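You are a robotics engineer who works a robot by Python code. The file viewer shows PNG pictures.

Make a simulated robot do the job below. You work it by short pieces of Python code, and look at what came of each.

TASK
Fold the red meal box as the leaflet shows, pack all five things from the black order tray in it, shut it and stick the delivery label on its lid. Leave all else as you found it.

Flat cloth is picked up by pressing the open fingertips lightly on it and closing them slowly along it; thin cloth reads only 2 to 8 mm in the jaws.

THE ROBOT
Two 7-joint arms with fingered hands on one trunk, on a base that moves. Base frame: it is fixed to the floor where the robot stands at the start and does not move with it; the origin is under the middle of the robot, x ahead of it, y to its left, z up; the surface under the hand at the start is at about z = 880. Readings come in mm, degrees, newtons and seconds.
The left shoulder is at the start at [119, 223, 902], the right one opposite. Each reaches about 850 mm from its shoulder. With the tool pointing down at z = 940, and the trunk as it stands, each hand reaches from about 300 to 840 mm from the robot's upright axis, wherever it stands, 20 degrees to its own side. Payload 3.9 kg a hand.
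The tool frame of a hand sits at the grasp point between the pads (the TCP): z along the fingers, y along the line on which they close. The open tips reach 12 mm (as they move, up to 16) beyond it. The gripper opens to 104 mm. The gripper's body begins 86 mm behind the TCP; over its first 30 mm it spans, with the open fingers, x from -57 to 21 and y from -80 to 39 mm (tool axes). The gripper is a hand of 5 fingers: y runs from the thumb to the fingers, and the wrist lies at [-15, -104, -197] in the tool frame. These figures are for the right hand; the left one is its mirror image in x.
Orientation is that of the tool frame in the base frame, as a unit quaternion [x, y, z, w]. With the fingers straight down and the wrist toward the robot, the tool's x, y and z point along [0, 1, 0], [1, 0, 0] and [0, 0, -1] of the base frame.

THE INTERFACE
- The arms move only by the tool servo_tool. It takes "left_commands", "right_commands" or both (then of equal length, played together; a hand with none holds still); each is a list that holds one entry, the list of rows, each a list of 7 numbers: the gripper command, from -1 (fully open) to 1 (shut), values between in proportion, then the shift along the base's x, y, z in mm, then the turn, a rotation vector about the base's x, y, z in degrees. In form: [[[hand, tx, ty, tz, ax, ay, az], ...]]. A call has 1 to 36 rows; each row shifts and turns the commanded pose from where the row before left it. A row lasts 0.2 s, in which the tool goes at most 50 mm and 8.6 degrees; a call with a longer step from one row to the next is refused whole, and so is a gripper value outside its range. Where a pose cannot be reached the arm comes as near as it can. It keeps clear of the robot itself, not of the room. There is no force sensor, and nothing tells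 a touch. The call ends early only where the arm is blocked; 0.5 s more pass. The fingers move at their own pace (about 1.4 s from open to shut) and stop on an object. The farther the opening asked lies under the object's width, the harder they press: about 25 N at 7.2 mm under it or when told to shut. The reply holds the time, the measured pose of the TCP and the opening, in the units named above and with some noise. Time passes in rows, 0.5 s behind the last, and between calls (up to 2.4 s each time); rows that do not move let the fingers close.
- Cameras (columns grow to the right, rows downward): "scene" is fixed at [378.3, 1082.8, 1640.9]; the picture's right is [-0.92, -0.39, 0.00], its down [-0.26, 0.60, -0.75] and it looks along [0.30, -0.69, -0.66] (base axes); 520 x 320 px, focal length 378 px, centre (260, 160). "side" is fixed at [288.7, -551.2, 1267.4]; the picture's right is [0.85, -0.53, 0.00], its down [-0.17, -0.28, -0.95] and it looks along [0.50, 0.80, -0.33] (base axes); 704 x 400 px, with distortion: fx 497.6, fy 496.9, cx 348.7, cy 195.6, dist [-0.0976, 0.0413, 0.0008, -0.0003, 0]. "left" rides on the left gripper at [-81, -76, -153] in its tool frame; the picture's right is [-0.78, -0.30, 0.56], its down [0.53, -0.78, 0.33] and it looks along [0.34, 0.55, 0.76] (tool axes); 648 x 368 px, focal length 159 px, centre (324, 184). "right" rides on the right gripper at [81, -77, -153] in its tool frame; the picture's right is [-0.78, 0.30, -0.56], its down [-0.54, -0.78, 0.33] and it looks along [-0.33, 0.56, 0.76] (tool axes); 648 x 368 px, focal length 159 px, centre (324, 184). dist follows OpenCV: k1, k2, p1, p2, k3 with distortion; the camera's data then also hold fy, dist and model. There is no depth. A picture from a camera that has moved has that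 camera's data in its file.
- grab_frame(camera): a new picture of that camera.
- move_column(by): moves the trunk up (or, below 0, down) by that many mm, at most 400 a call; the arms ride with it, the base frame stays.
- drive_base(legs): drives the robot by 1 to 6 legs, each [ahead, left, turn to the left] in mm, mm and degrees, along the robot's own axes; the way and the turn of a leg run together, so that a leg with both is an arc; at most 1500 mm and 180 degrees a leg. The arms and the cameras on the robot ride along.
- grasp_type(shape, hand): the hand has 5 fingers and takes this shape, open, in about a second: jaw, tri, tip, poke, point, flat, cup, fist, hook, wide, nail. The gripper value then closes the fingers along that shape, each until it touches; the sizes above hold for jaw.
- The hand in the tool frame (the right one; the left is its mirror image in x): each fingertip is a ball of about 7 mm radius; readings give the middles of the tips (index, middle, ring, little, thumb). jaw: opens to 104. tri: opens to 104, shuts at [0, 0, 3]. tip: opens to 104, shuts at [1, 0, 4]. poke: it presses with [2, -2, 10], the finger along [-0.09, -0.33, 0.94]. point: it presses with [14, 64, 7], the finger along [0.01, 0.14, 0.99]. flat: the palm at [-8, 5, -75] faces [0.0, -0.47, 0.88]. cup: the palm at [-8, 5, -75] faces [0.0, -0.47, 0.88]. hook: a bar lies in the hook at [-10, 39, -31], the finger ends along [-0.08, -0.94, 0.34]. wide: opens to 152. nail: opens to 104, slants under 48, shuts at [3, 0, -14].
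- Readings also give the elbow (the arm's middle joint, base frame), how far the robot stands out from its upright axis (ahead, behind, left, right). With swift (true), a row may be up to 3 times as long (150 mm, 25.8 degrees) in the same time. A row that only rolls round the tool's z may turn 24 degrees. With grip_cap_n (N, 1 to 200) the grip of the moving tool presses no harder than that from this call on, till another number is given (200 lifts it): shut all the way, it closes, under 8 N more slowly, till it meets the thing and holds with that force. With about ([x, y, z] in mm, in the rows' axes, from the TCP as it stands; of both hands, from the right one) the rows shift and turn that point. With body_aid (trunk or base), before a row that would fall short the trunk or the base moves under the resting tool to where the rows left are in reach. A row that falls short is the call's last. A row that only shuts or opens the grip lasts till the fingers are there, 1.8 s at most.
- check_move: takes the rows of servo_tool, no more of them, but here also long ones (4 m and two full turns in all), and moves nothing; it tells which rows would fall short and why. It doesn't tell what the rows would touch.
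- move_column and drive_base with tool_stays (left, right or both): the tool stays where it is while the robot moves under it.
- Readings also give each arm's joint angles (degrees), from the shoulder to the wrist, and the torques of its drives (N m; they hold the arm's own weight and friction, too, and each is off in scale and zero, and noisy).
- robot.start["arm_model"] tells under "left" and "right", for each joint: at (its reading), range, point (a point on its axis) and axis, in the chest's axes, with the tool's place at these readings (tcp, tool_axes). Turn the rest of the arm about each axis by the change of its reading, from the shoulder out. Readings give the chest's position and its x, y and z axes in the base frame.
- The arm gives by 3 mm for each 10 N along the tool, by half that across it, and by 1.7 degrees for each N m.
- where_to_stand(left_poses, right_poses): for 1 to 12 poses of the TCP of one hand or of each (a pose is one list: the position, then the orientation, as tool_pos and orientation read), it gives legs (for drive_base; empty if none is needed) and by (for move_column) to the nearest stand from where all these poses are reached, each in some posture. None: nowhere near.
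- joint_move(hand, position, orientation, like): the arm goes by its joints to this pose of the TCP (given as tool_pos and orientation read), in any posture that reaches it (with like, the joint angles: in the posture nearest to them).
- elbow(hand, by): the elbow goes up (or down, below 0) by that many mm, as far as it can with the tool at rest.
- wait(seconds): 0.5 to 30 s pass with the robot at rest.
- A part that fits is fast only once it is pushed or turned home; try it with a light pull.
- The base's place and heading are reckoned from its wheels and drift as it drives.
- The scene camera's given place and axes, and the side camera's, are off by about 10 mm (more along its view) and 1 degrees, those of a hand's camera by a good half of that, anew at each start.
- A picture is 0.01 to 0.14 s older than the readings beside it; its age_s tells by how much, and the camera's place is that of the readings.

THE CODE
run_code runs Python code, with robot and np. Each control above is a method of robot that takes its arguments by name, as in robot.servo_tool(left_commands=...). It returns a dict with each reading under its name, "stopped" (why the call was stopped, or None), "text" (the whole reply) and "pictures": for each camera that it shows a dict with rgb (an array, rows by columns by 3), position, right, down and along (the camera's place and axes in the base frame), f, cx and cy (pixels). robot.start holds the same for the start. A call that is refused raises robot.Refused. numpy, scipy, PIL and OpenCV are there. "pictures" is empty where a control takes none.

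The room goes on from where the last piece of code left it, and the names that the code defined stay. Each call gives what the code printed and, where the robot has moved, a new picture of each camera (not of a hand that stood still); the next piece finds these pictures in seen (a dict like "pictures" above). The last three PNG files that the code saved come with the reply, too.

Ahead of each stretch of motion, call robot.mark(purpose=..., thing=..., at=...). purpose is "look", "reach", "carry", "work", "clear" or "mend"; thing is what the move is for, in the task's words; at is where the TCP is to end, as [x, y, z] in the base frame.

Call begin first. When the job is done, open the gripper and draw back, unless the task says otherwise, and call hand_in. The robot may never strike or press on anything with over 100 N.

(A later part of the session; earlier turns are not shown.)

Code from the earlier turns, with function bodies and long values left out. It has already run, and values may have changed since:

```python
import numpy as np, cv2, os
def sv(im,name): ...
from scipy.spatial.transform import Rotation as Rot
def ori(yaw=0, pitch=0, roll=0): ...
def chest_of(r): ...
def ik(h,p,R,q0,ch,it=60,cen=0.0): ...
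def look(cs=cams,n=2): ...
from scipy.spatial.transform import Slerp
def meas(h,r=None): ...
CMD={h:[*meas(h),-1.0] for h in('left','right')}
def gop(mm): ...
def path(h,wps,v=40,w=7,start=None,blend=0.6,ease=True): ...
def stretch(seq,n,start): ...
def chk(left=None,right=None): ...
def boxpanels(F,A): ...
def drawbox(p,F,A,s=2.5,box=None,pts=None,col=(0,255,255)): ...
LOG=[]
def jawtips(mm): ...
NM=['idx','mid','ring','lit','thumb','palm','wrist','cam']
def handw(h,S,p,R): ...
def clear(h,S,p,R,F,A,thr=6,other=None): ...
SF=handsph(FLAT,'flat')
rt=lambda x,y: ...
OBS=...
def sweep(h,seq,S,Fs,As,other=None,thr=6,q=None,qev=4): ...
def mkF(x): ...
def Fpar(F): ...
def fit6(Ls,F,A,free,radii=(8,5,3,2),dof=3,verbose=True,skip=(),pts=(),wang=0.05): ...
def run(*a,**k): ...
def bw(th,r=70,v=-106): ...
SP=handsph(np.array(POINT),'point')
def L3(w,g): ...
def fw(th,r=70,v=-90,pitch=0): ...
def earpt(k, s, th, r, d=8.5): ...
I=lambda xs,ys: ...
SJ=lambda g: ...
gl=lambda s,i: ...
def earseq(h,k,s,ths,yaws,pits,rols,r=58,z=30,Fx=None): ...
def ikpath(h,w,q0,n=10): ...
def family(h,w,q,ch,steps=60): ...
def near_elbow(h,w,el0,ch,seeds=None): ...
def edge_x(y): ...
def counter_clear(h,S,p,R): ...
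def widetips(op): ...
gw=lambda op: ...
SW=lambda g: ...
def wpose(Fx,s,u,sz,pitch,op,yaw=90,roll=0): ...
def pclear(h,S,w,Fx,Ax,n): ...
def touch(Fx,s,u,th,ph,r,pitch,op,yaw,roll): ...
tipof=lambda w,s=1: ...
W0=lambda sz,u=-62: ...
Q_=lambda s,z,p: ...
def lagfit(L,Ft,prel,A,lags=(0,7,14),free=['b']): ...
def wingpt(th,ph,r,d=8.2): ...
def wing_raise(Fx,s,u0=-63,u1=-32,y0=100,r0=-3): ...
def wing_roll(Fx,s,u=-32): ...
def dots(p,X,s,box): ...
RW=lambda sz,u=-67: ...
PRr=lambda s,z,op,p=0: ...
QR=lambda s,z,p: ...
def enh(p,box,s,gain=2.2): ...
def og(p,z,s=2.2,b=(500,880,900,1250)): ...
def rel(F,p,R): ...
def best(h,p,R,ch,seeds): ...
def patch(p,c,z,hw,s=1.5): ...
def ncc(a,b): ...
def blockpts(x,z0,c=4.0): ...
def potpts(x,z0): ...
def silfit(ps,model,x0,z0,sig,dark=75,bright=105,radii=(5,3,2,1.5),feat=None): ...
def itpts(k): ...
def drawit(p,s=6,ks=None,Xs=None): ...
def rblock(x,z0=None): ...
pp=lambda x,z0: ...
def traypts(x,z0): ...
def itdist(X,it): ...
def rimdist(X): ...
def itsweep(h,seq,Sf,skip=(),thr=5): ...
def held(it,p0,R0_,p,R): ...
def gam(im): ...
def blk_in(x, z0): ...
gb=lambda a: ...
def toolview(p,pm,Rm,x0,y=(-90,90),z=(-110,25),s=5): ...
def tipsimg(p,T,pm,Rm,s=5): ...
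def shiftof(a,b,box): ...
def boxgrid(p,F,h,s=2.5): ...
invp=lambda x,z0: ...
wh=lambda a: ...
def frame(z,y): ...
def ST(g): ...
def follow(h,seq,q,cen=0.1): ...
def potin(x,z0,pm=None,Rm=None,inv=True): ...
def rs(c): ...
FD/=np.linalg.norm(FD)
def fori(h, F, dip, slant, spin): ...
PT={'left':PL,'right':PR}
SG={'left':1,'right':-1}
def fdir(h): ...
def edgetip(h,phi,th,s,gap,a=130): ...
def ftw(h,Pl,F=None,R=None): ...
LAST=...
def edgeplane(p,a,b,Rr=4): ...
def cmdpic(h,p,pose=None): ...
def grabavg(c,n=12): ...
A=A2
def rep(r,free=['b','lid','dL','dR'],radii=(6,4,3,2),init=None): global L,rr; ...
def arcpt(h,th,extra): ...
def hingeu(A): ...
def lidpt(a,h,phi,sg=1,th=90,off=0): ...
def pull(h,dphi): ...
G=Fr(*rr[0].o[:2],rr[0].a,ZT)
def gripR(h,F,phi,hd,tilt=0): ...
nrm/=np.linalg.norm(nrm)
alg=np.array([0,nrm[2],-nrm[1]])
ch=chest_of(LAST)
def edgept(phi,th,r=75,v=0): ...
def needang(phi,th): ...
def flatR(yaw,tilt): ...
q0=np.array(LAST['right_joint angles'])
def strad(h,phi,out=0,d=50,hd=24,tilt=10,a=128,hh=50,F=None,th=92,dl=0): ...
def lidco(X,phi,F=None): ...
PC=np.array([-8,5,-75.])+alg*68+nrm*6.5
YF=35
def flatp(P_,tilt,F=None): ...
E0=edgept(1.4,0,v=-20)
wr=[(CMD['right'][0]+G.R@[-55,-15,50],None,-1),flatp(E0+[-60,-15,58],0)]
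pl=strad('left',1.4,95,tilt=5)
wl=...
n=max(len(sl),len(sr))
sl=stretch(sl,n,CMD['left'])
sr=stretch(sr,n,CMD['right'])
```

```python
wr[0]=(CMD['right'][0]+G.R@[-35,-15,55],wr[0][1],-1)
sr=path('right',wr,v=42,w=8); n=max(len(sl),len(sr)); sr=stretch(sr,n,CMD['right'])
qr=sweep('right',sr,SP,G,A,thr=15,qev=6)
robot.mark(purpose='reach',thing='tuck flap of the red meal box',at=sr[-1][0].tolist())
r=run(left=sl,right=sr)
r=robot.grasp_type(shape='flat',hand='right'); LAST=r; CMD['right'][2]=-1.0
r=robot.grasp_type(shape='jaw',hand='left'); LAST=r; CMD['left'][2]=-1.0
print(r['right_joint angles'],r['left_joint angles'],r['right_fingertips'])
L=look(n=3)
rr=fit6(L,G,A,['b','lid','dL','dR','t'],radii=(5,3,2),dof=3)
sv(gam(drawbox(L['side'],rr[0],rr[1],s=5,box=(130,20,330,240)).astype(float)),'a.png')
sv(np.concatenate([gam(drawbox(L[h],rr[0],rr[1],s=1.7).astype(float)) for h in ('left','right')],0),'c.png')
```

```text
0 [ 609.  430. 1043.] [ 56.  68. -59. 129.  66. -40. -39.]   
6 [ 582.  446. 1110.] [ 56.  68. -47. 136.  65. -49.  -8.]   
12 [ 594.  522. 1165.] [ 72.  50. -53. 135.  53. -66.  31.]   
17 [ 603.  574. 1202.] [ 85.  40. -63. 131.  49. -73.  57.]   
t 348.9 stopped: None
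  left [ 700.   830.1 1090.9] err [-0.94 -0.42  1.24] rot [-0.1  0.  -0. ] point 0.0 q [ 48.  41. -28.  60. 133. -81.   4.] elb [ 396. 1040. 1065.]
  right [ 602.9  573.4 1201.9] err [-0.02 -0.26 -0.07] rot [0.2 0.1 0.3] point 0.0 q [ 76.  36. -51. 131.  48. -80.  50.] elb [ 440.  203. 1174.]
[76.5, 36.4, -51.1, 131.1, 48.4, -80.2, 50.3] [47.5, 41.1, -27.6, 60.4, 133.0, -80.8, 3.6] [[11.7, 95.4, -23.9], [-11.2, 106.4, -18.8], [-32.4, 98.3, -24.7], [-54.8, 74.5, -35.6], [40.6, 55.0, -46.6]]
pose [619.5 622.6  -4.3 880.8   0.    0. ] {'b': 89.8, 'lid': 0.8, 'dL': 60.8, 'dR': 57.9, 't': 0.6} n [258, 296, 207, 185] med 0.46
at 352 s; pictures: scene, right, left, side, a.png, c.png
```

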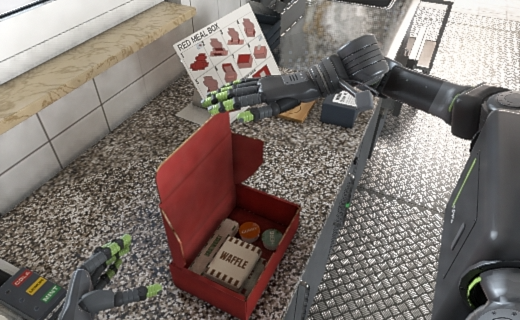

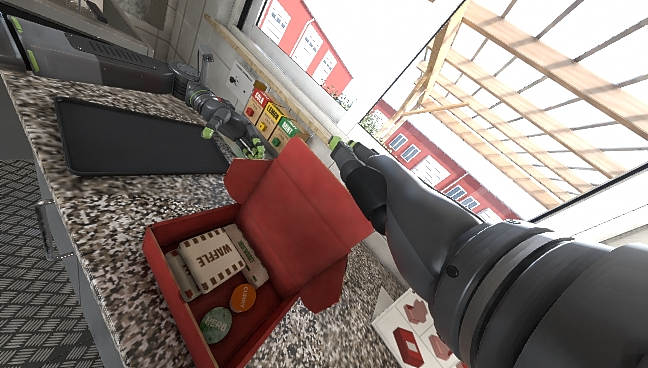

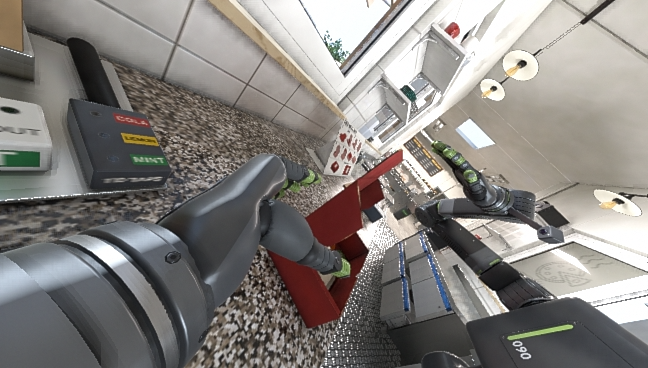

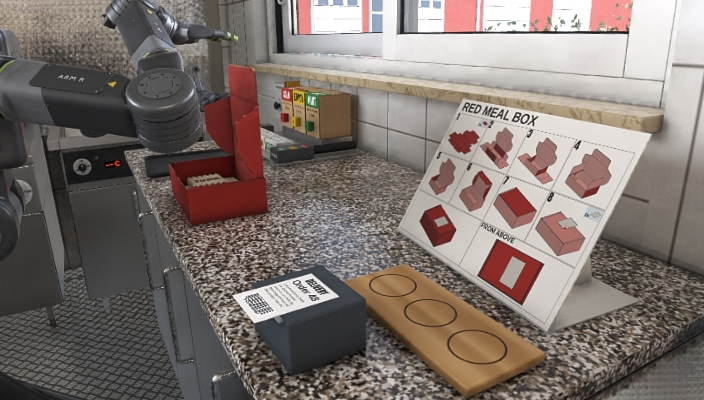

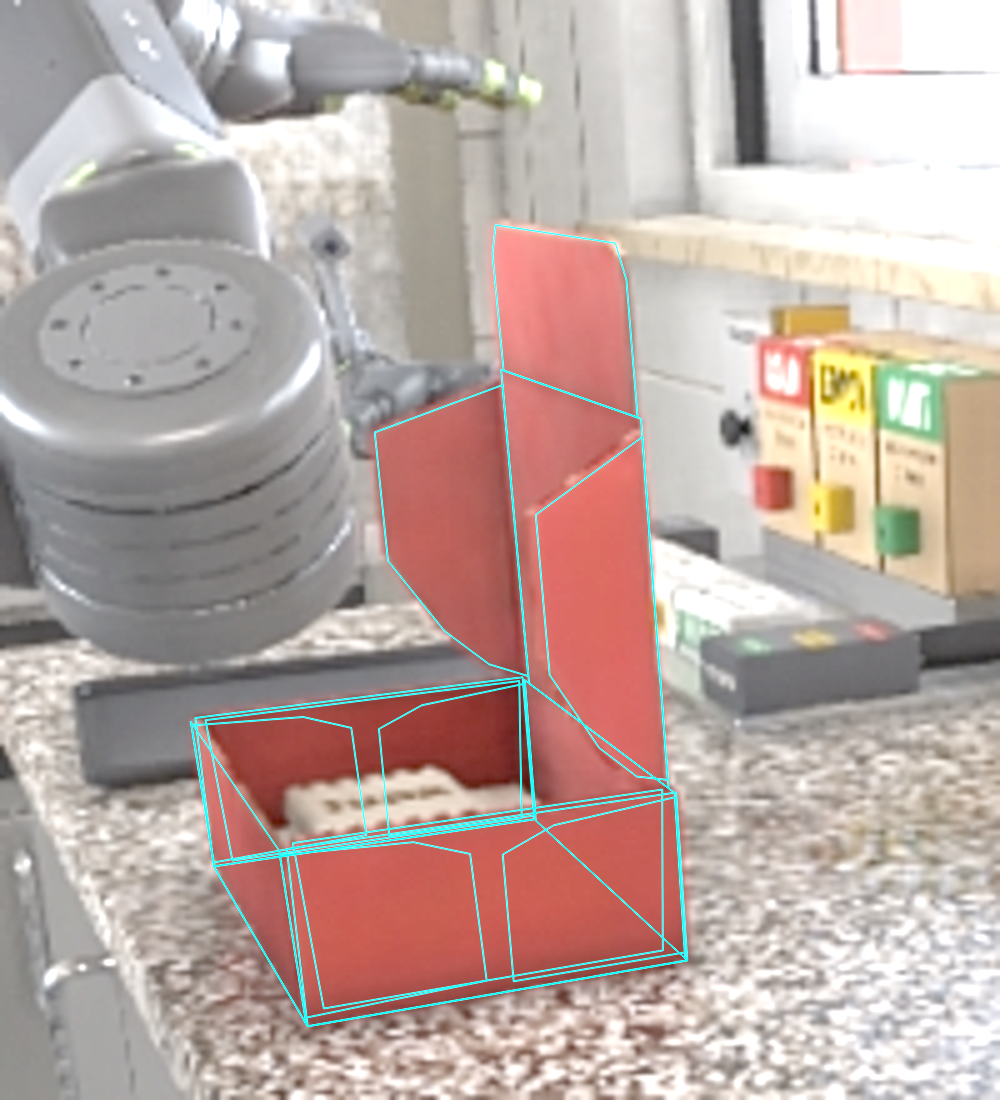

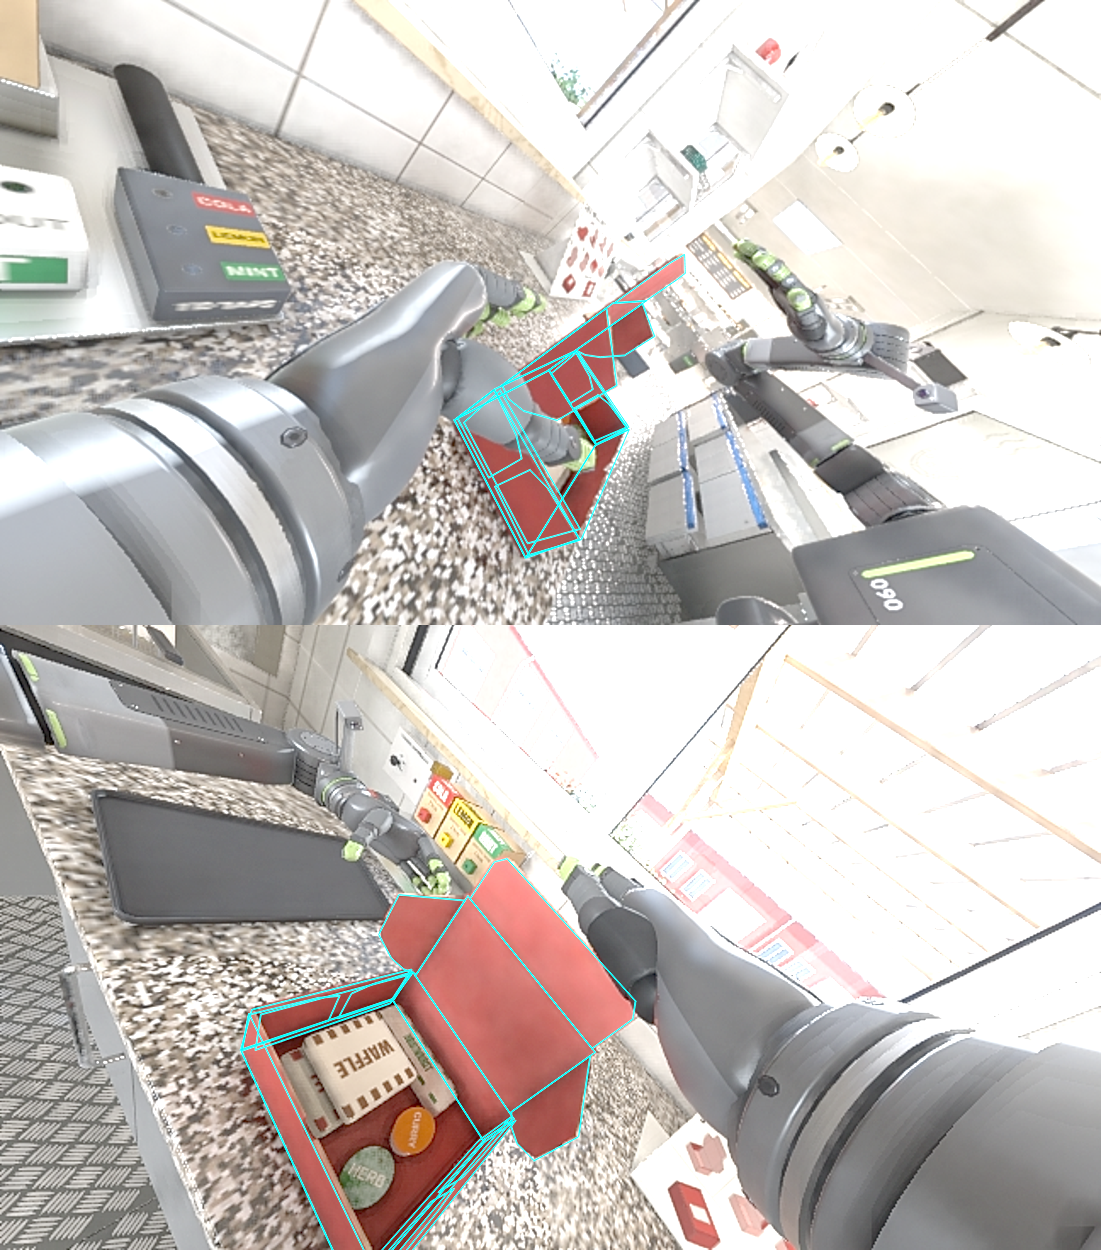

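```python
G,A=rr[0],dict(rr[1]); A['b']=89.4; A['lid']=1.2
def phiof(A): return A['b']+A['lid']-90
def edgegap(p,R,E,F=None):
    F=F or G; X=handw('right',SF,p,R); Xl=np.array([F.l(x) for x in X]); d=np.hypot(Xl[:,0]-E[0],Xl[:,2]-E[2])-SF[:,3]; d[np.abs(Xl[:,1])>110]=99
    return {NM[k]:round(d[SF[:,4]==k].min(),1) for k in range(6)}
E0=edgept(0.7,0.5,v=-20); print(E0)
for tl in (3,12,24):
    p,R,_=flatp(E0,tl); print(tl,edgegap(p,R,E0))
wp=[flatp(E0+[0,-4,32],2)+(30,),flatp(E0+[16,0,7],3)+(16,),flatp(E0+[-25,0,-10],4)+(8,),
    flatp(edgept(3,30,v=-20)+[0,0,-5],10)+(9,),flatp(edgept(3,46,v=-20)+[0,0,-4],14)+(10,)]
s=path('right',wp,w=6,blend=0.5)
q=sweep('right',s,SF,G,dict(A,t=46,lid=3.6),thr=-99,qev=4)
for p,R,g in s: print((G.l(p+R@PC)-E0).round(1),end=' ')
chk(right=s)
```

```text
[ 84.2  -20.   325.17]
3 {'idx': np.float64(2.4), 'mid': np.float64(0.7), 'ring': np.float64(-0.6), 'lit': np.float64(2.5), 'thumb': np.float64(31.8), 'palm': np.float64(20.5)}
12 {'idx': np.float64(2.4), 'mid': np.float64(0.7), 'ring': np.float64(-0.6), 'lit': np.float64(2.5), 'thumb': np.float64(31.8), 'palm': np.float64(20.5)}
24 {'idx': np.float64(2.4), 'mid': np.float64(0.7), 'ring': np.float64(-0.6), 'lit': np.float64(2.5), 'thumb': np.float64(31.8), 'palm': np.float64(20.5)}
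0 [ 616.  575. 1196.] [ 79.  37. -56. 129.  47. -76.  51.]   
4 [ 683.  583. 1151.] [ 75.  36. -63. 118.  38. -63.  47.]   
8 [ 657.  585. 1137.] [ 71.  37. -63. 124.  33. -66.  50.]   
12 [ 629.  587. 1119.] [ 63.  37. -63. 132.  18. -67.  52.]   
14 [ 620.  588. 1107.] [ 57.  37. -62. 134.  11. -67.  50.]   
[-49.4 -13.   52.7] [-24.1  -8.4  42.1] [-2.  -4.3 31.1] [ 8.4 -1.9 19. ] [13.5 -0.3  8.2] [8.5 0.  3.9] [1.2 0.  0.9] [-6.  -0.  -2.1] [-13.2   0.   -5.1] [-20.5  -0.   -8.1] [-28.9   0.  -11.4] [-39.4  -0.  -14.9] [-49.1   0.  -19.8] [-57.6  -0.  -26.6] [-61.8   0.  -30. ] 15 rows: every row is in reach
right fingertips at the last pose, as now bent (base frame): [[660.0, 636.0, 1185.0], [681.0, 622.0, 1191.0], [683.0, 599.0, 1192.0], [673.0, 567.0, 1191.0], [607.0, 637.0, 1173.0]]
at 354 s; pictures: scene, side
```

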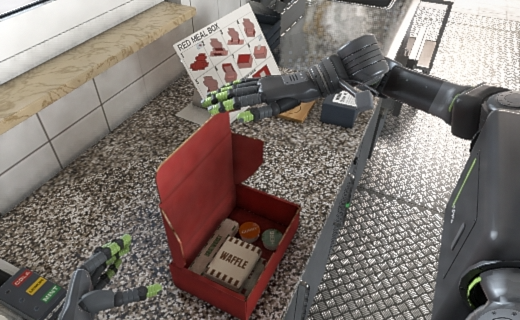

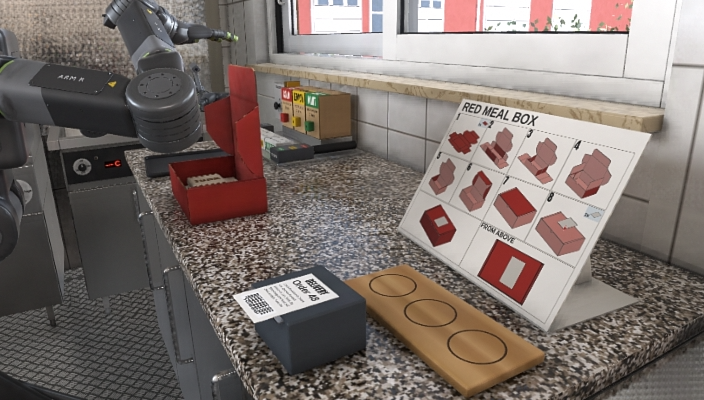

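```python
robot.mark(purpose='work',thing='tuck flap of the red meal box',at=s[-1][0].tolist())
r=run(right=s,grip_cap_n=200)
print(r['right_fingertips'])
def view(r,init,free=['b','lid','dL','dR','t'],radii=(8,5,3,2),hands=('left','right'),sb=(130,20,330,240)):
    global L,rr
    L=look(n=3); rr=fit6(L,G,dict(A,**init),free,radii=radii,dof=3)
    sv(gam(drawbox(L['side'],rr[0],rr[1],s=4.5,box=sb).astype(float)),'a.png')
    sv(np.concatenate([gam(drawbox(L[h],rr[0],rr[1],s=1.7).astype(float)) for h in hands],0),'c.png')
view(r,dict(t=45,lid=4))
```

```text
t 357.1 stopped: None
  left [ 699.3  829.4 1089.5] err [-1.64 -1.12 -0.16] rot [-0.1 -0.1  0. ] jaw 97.2 q [ 48.  41. -28.  60. 133. -81.   3.] elb [ 397. 1040. 1068.]
  right [ 616.9  588.1 1115.7] err [-3.44  0.33  8.3 ] rot [ 0.7 -1.7  0.1] flat 0.0 q [ 56.  38. -61. 136.  10. -66.  50.] elb [ 402.  203. 1081.]
[[11.9, 98.6, -28.2], [-11.2, 106.6, -19.8], [-32.8, 98.1, -25.0], [-55.5, 76.1, -36.3], [40.6, 55.0, -46.6]]
pose [620.  622.8  -4.4 880.8   0.    0. ] {'b': 91.0, 'lid': 11.1, 'dL': 61.9, 'dR': 55.9, 't': 11.3} n [229, 239, 299, 136] med 0.59
at 358 s; pictures: scene, right, side, a.png, c.png
```

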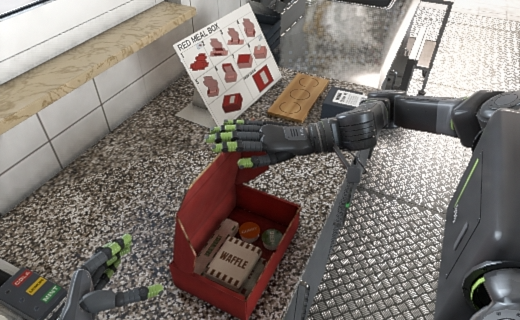

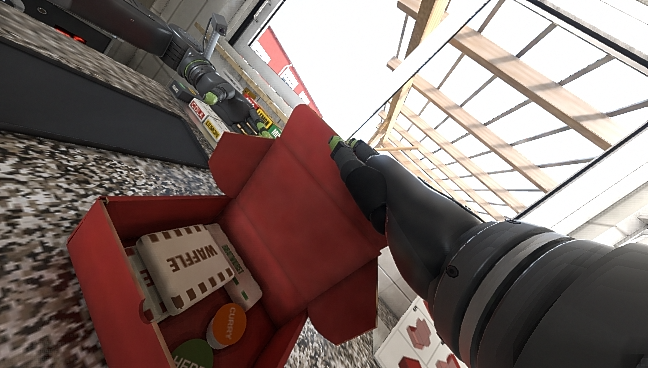

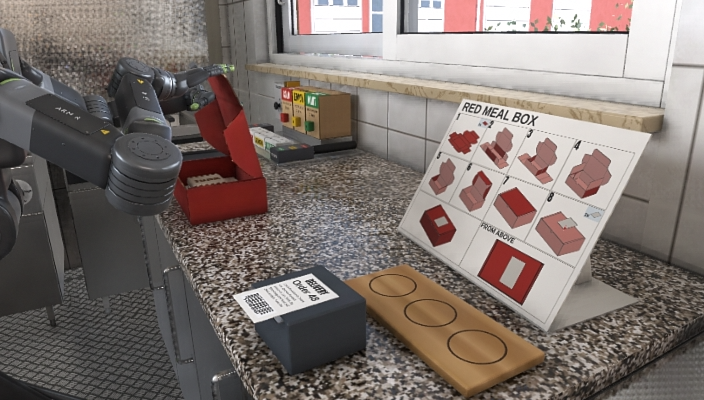

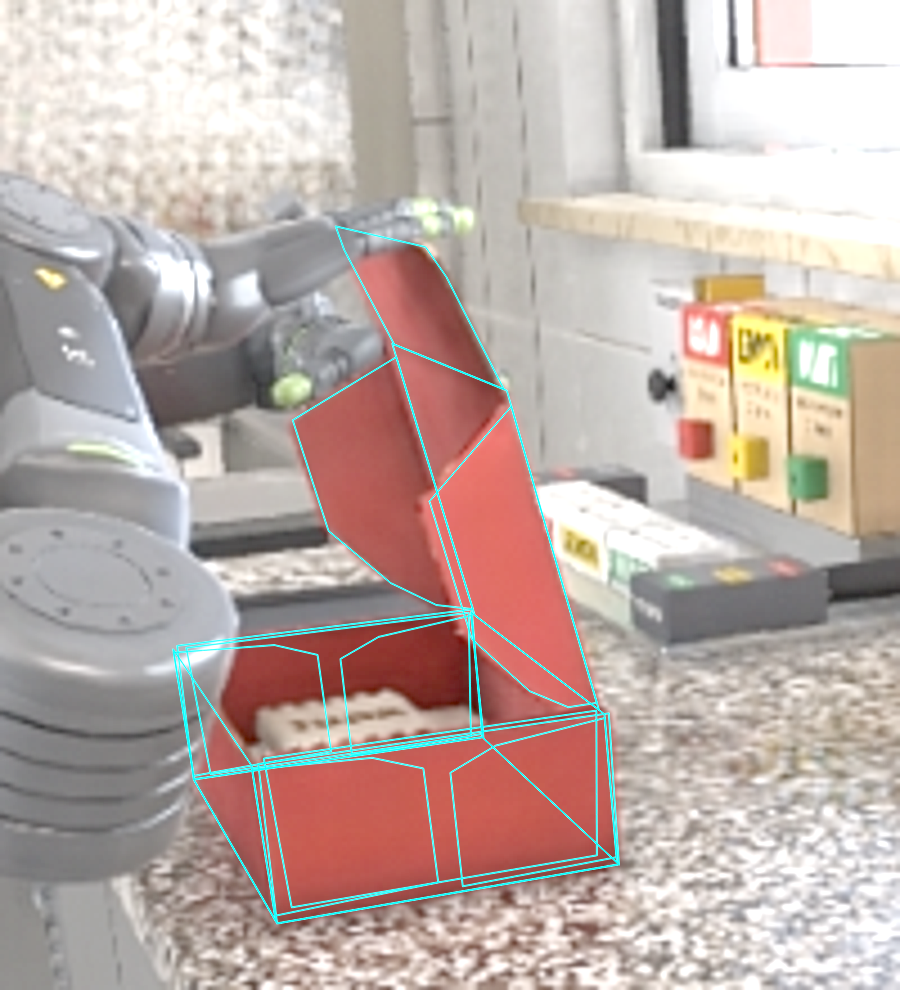

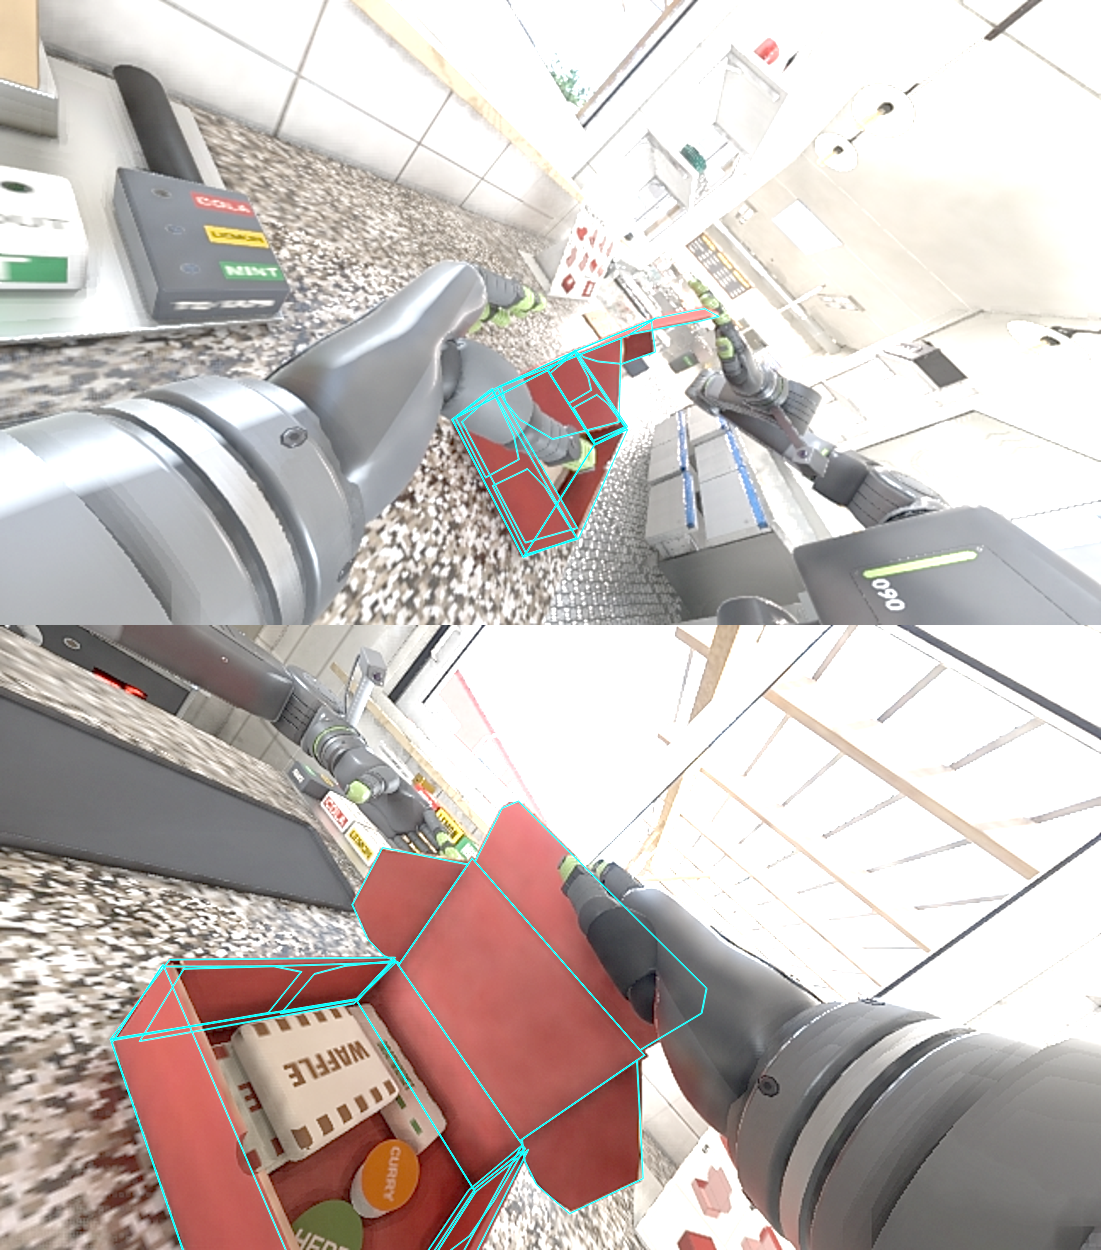

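```python
def edgeA(F,A): 
    P_=boxpanels(F,A)['t']; return G.l((P_[2]+P_[3])/2)
def handstate(r):
    pm,Rm=meas('right',r); E=edgeA(*rr); print('edge',E.round(1),'pc',G.l(pm+Rm@PC).round(1),'cmd pc',G.l(CMD['right'][0]+CMD['right'][1]@PC).round(1),edgegap(pm,Rm,E))
handstate(r)
sv(gam(drawbox(L['left'],None,A,s=9,box=(360,150,470,240)).astype(float)),'a.png')
sv(gam(drawbox(L['scene'],rr[0],rr[1],s=7,box=(170,100,320,220)).astype(float)),'b.png')
print(r['right_joint torques'] if 'right_joint torques' in r else [k for k in r if 'right' in k])
```

```text
edge [ 20.6   0.1 315.2] pc [ 16.9 -20.9 304.2] cmd pc [ 22.4 -20.  295.2] {'idx': np.float64(-6.0), 'mid': np.float64(-5.5), 'ring': np.float64(-4.1), 'lit': np.float64(-6.1), 'thumb': np.float64(38.3), 'palm': np.float64(23.9)}
[6.54, 3.22, 1.0, -0.7, 1.51, -1.22, -0.11]
at 358 s; pictures: a.png, b.png
```

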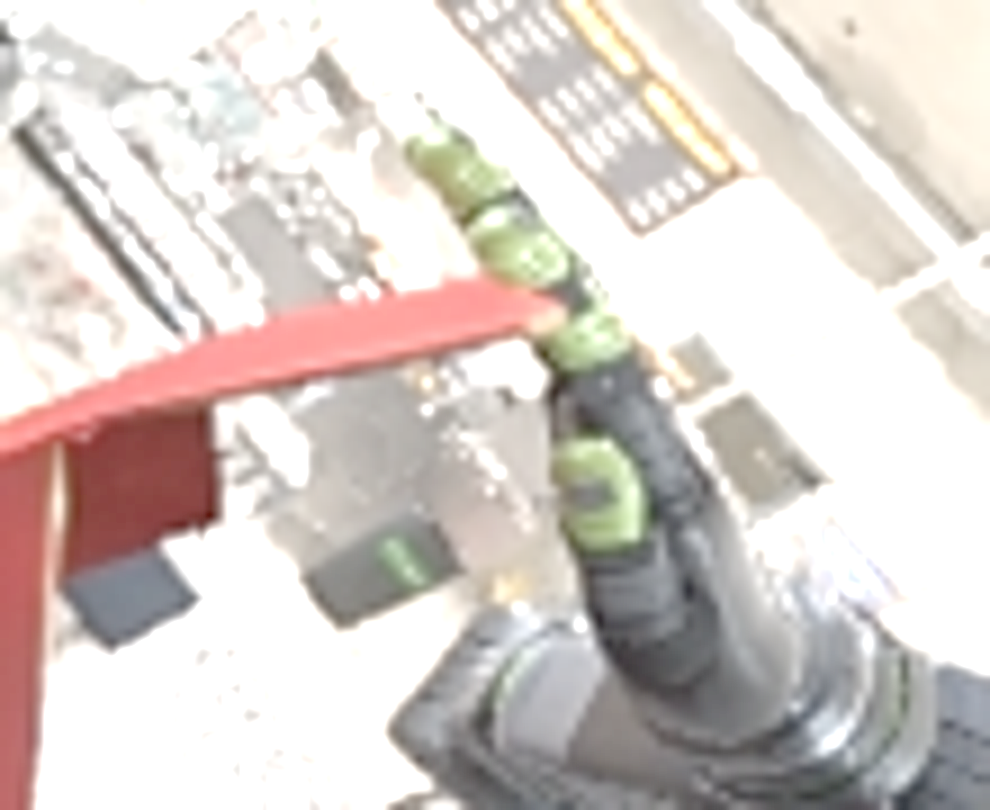

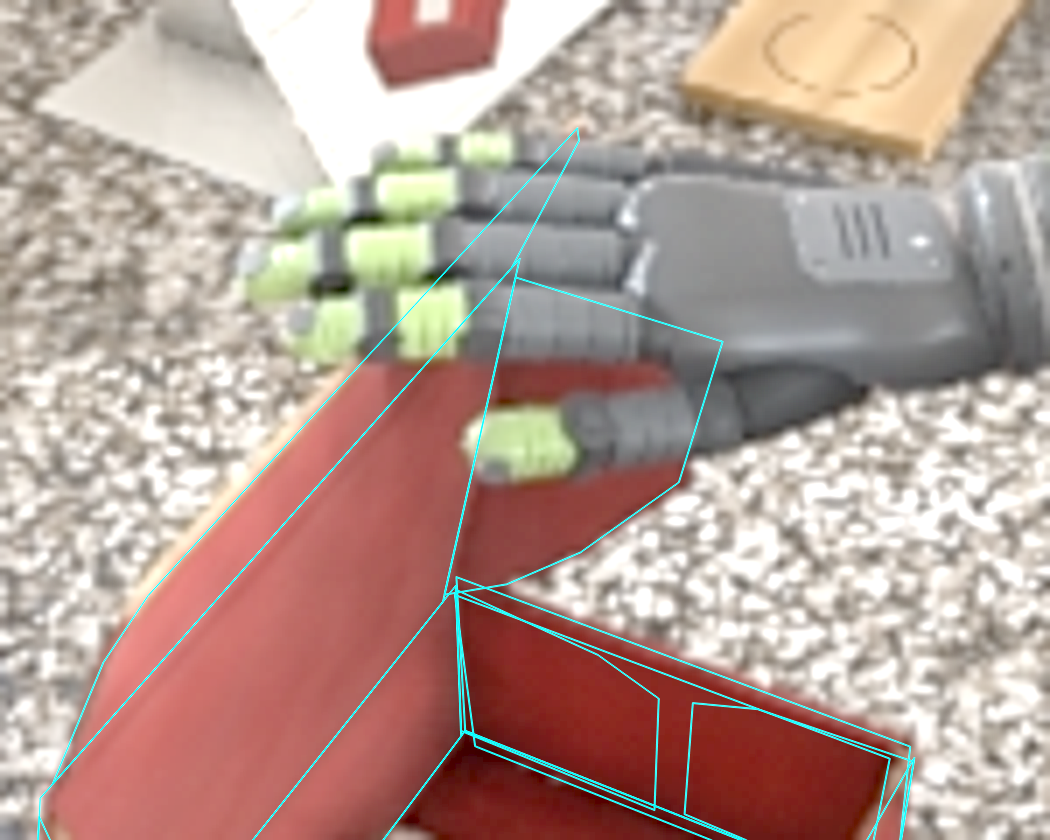

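```python
wp=[flatp([5,-20,287.5],17)+(8,),flatp([-8,-20,276.5],20)+(8,),flatp([-6,-20,260],22)+(9,)]
s=path('right',wp,w=6,blend=0.5)
q=sweep('right',s,SF,G,dict(A,t=60,lid=9),thr=-99,qev=3)
print(clear('right',SF,*s[-1][:2],G,dict(A,t=60,lid=9),20))
r=run(right=s)
print(r['right_fingertips'])
view(r,dict(t=58,lid=10)); handstate(r)
```

```text
0 [ 617.  588. 1105.] [ 54.  36. -60. 135.   9. -67.  48.]   
3 [ 600.  589. 1090.] [ 44.  35. -58. 138.  -1. -65.  44.]   
6 [ 602.  589. 1070.] [ 35.  33. -55. 136.  -8. -59.  40.]   
idx-t:-6 mid-t:-8 ring-t:-8 lit-t:-8
t 361.7 stopped: None
  left [ 699.5  829.4 1090.3] err [-1.44 -1.12  0.64] rot [-0.1  0.  -0. ] jaw 97.2 q [ 48.  41. -28.  60. 133. -81.   3.] elb [ 400. 1041. 1068.]
  right [ 600.5  589.  1073.4] err [-1.24 -0.16  3.14] rot [ 0.5 -0.4  0.4] flat 96.1 q [ 45.  39. -66. 137. -11. -60.  53.] elb [ 364.  195. 1048.]
[[11.5, 89.8, -17.7], [-11.1, 106.8, -20.2], [-32.7, 97.5, -23.3], [-54.4, 75.4, -36.2], [40.6, 55.0, -46.6]]
pose [618.8 622.1  -4.2 880.8   0.    0. ] {'b': 89.6, 'lid': 5.2, 'dL': 60.3, 'dR': 56.1, 't': 73.6} n [260, 311, 187, 131] med 0.48
edge [ -0.6  -0.6 264.7] pc [ -7.8 -20.8 263.3] cmd pc [ -6. -20. 260.] {'idx': np.float64(0.1), 'mid': np.float64(0.9), 'ring': np.float64(-0.7), 'lit': np.float64(1.6), 'thumb': np.float64(39.2), 'palm': np.float64(27.0)}
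at 362 s; pictures: scene, right, side, a.png, c.png
```

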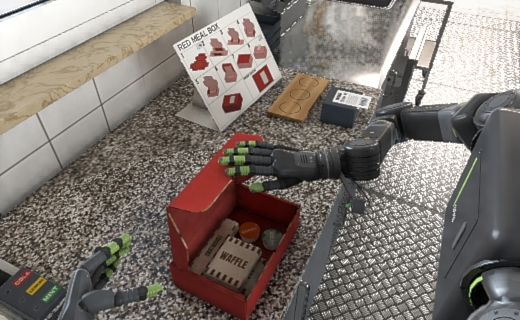

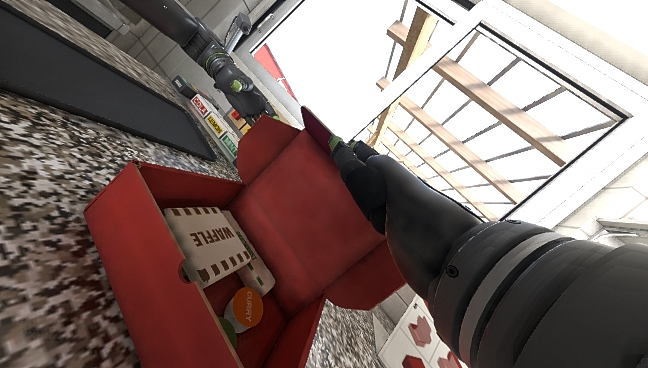

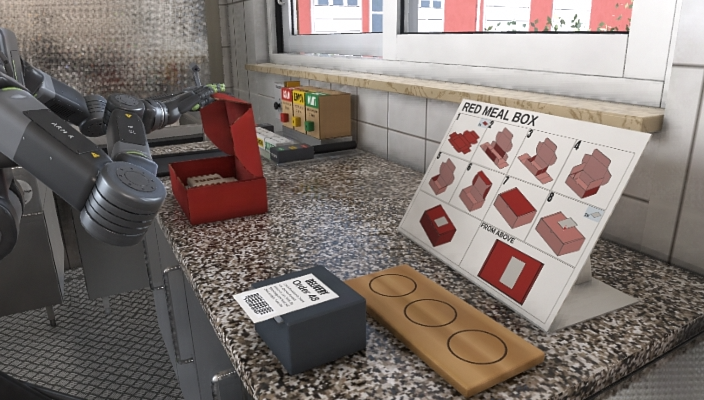

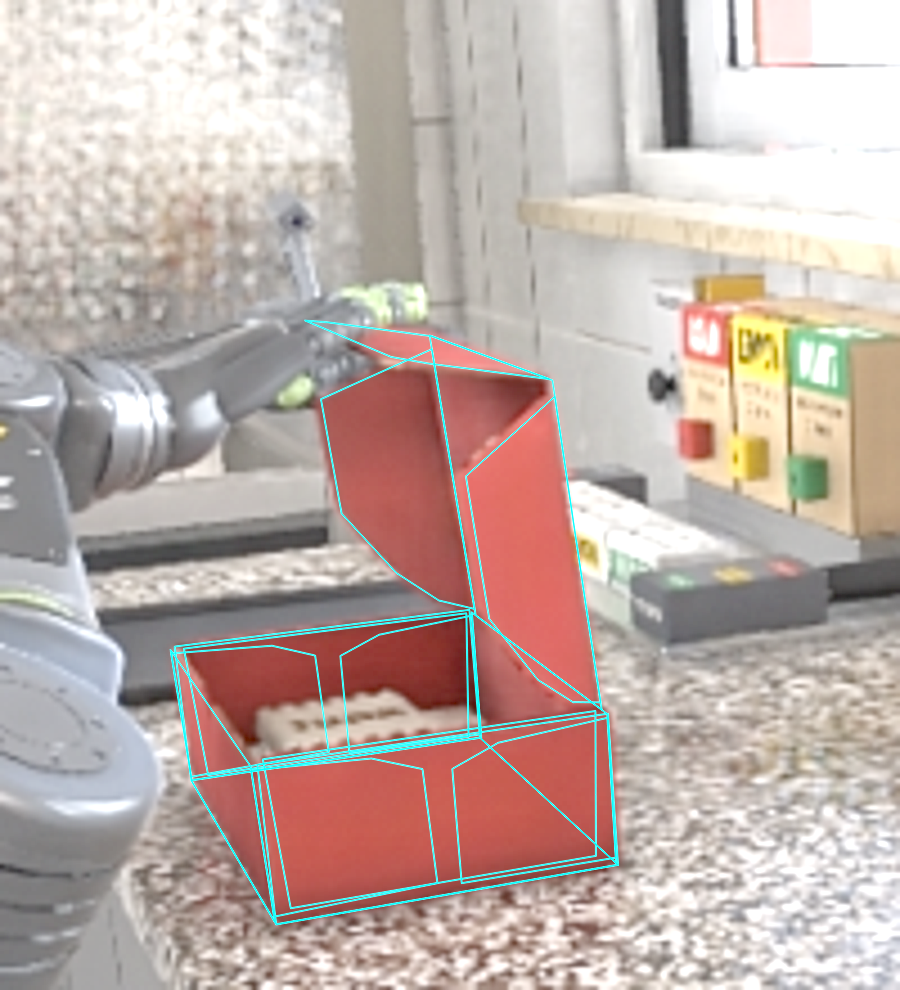

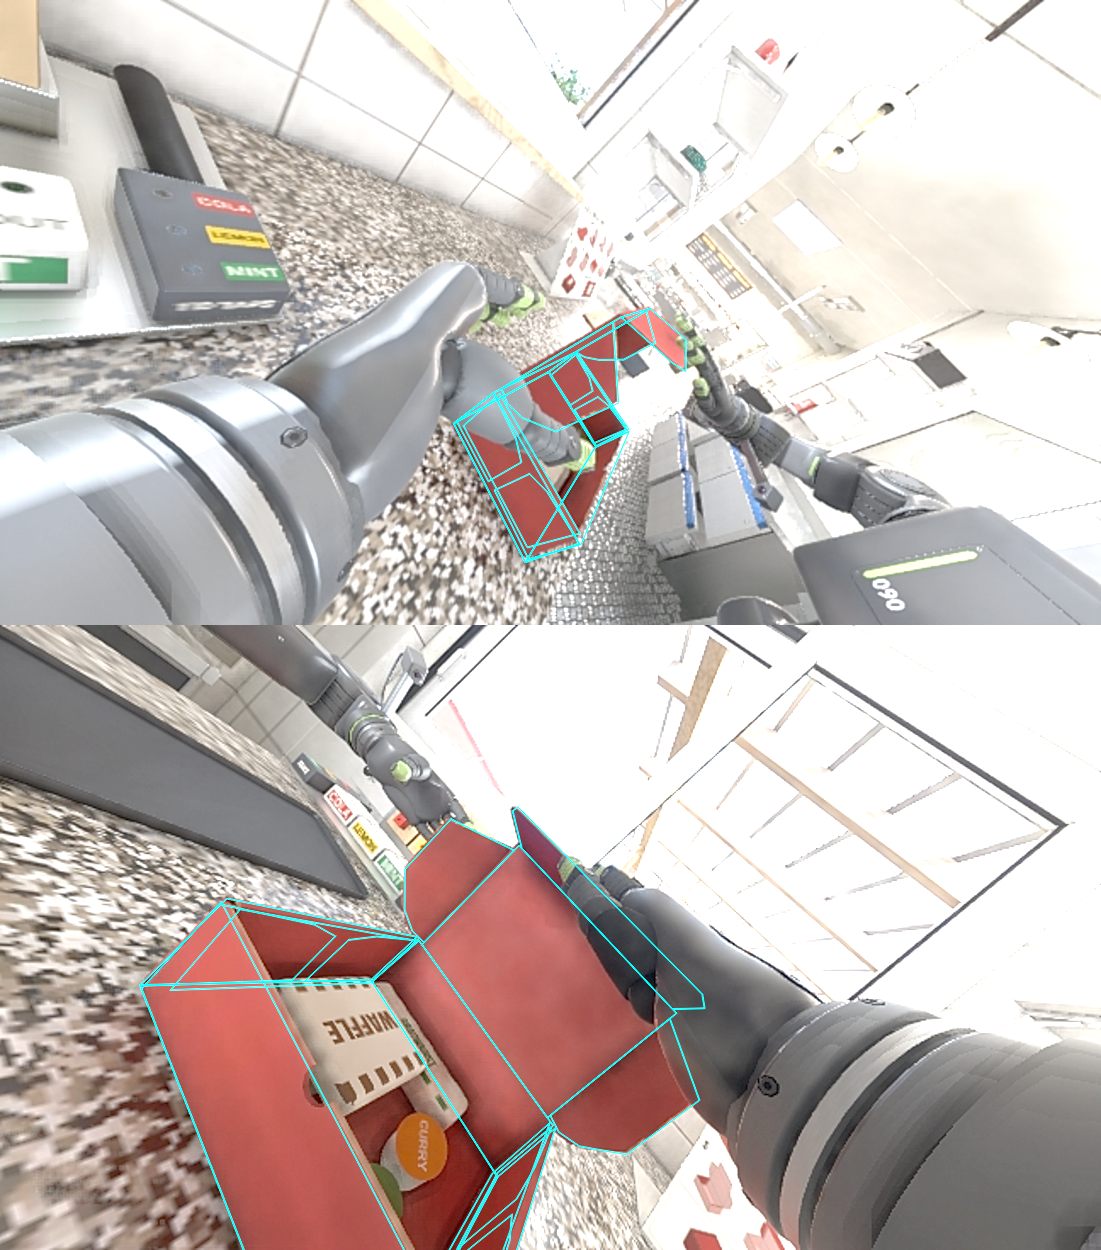

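```python
wp=[flatp([-4,-20,249],24)+(9,),flatp([1.7,-20,236.5],26)+(8,)]
s=path('right',wp,w=6,blend=0.5)
q=sweep('right',s,SF,G,dict(A,t=95,lid=3),thr=-99,qev=3)
print(clear('right',SF,*s[-1][:2],G,dict(A,t=95,lid=3),20))
r=run(right=s)
print(r['right_fingertips'])
view(r,dict(t=95,lid=3)); handstate(r)
```

```text
0 [ 603.  589. 1067.] [ 42.  38. -63. 136. -12. -60.  49.]   
3 [ 613.  588. 1049.] [ 31.  35. -57. 133. -17. -52.  43.]   
4 [ 614.  588. 1046.] [ 29.  34. -55. 132. -17. -50.  41.]   
idx-t:-6 mid-t:-3 ring-t:-5 lit-t:-1
t 365.8 stopped: None
  left [ 699.4  829.1 1090.3] err [-1.54 -1.42  0.64] rot [-0.1  0.  -0. ] jaw 97.2 q [ 48.  41. -28.  60. 133. -81.   3.] elb [ 400. 1041. 1068.]
  right [ 611.6  587.7 1047.4] err [-2.75 -0.52  1.11] rot [ 0.4 -0.2  0.5] flat 0.0 q [ 40.  39. -67. 133. -21. -53.  55.] elb [ 348.  196. 1030.]
[[11.1, 94.3, -22.2], [-11.1, 106.8, -20.2], [-32.7, 97.5, -23.3], [-54.4, 75.4, -36.2], [40.6, 55.0, -46.6]]
pose [620.8 622.2  -4.6 880.8   0.    0. ] {'b': 90.6, 'lid': 1.2, 'dL': 62.0, 'dR': 59.4, 't': 99.3} n [250, 298, 215, 119] med 0.56
edge [  8.6  -0.4 235.7] pc [ -1.4 -21.2 237.7] cmd pc [  1.7 -20.  236.5] {'idx': np.float64(3.3), 'mid': np.float64(5.7), 'ring': np.float64(3.3), 'lit': np.float64(6.0), 'thumb': np.float64(40.9), 'palm': np.float64(29.8)}
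at 366 s; pictures: scene, right, side, a.png, c.png
```

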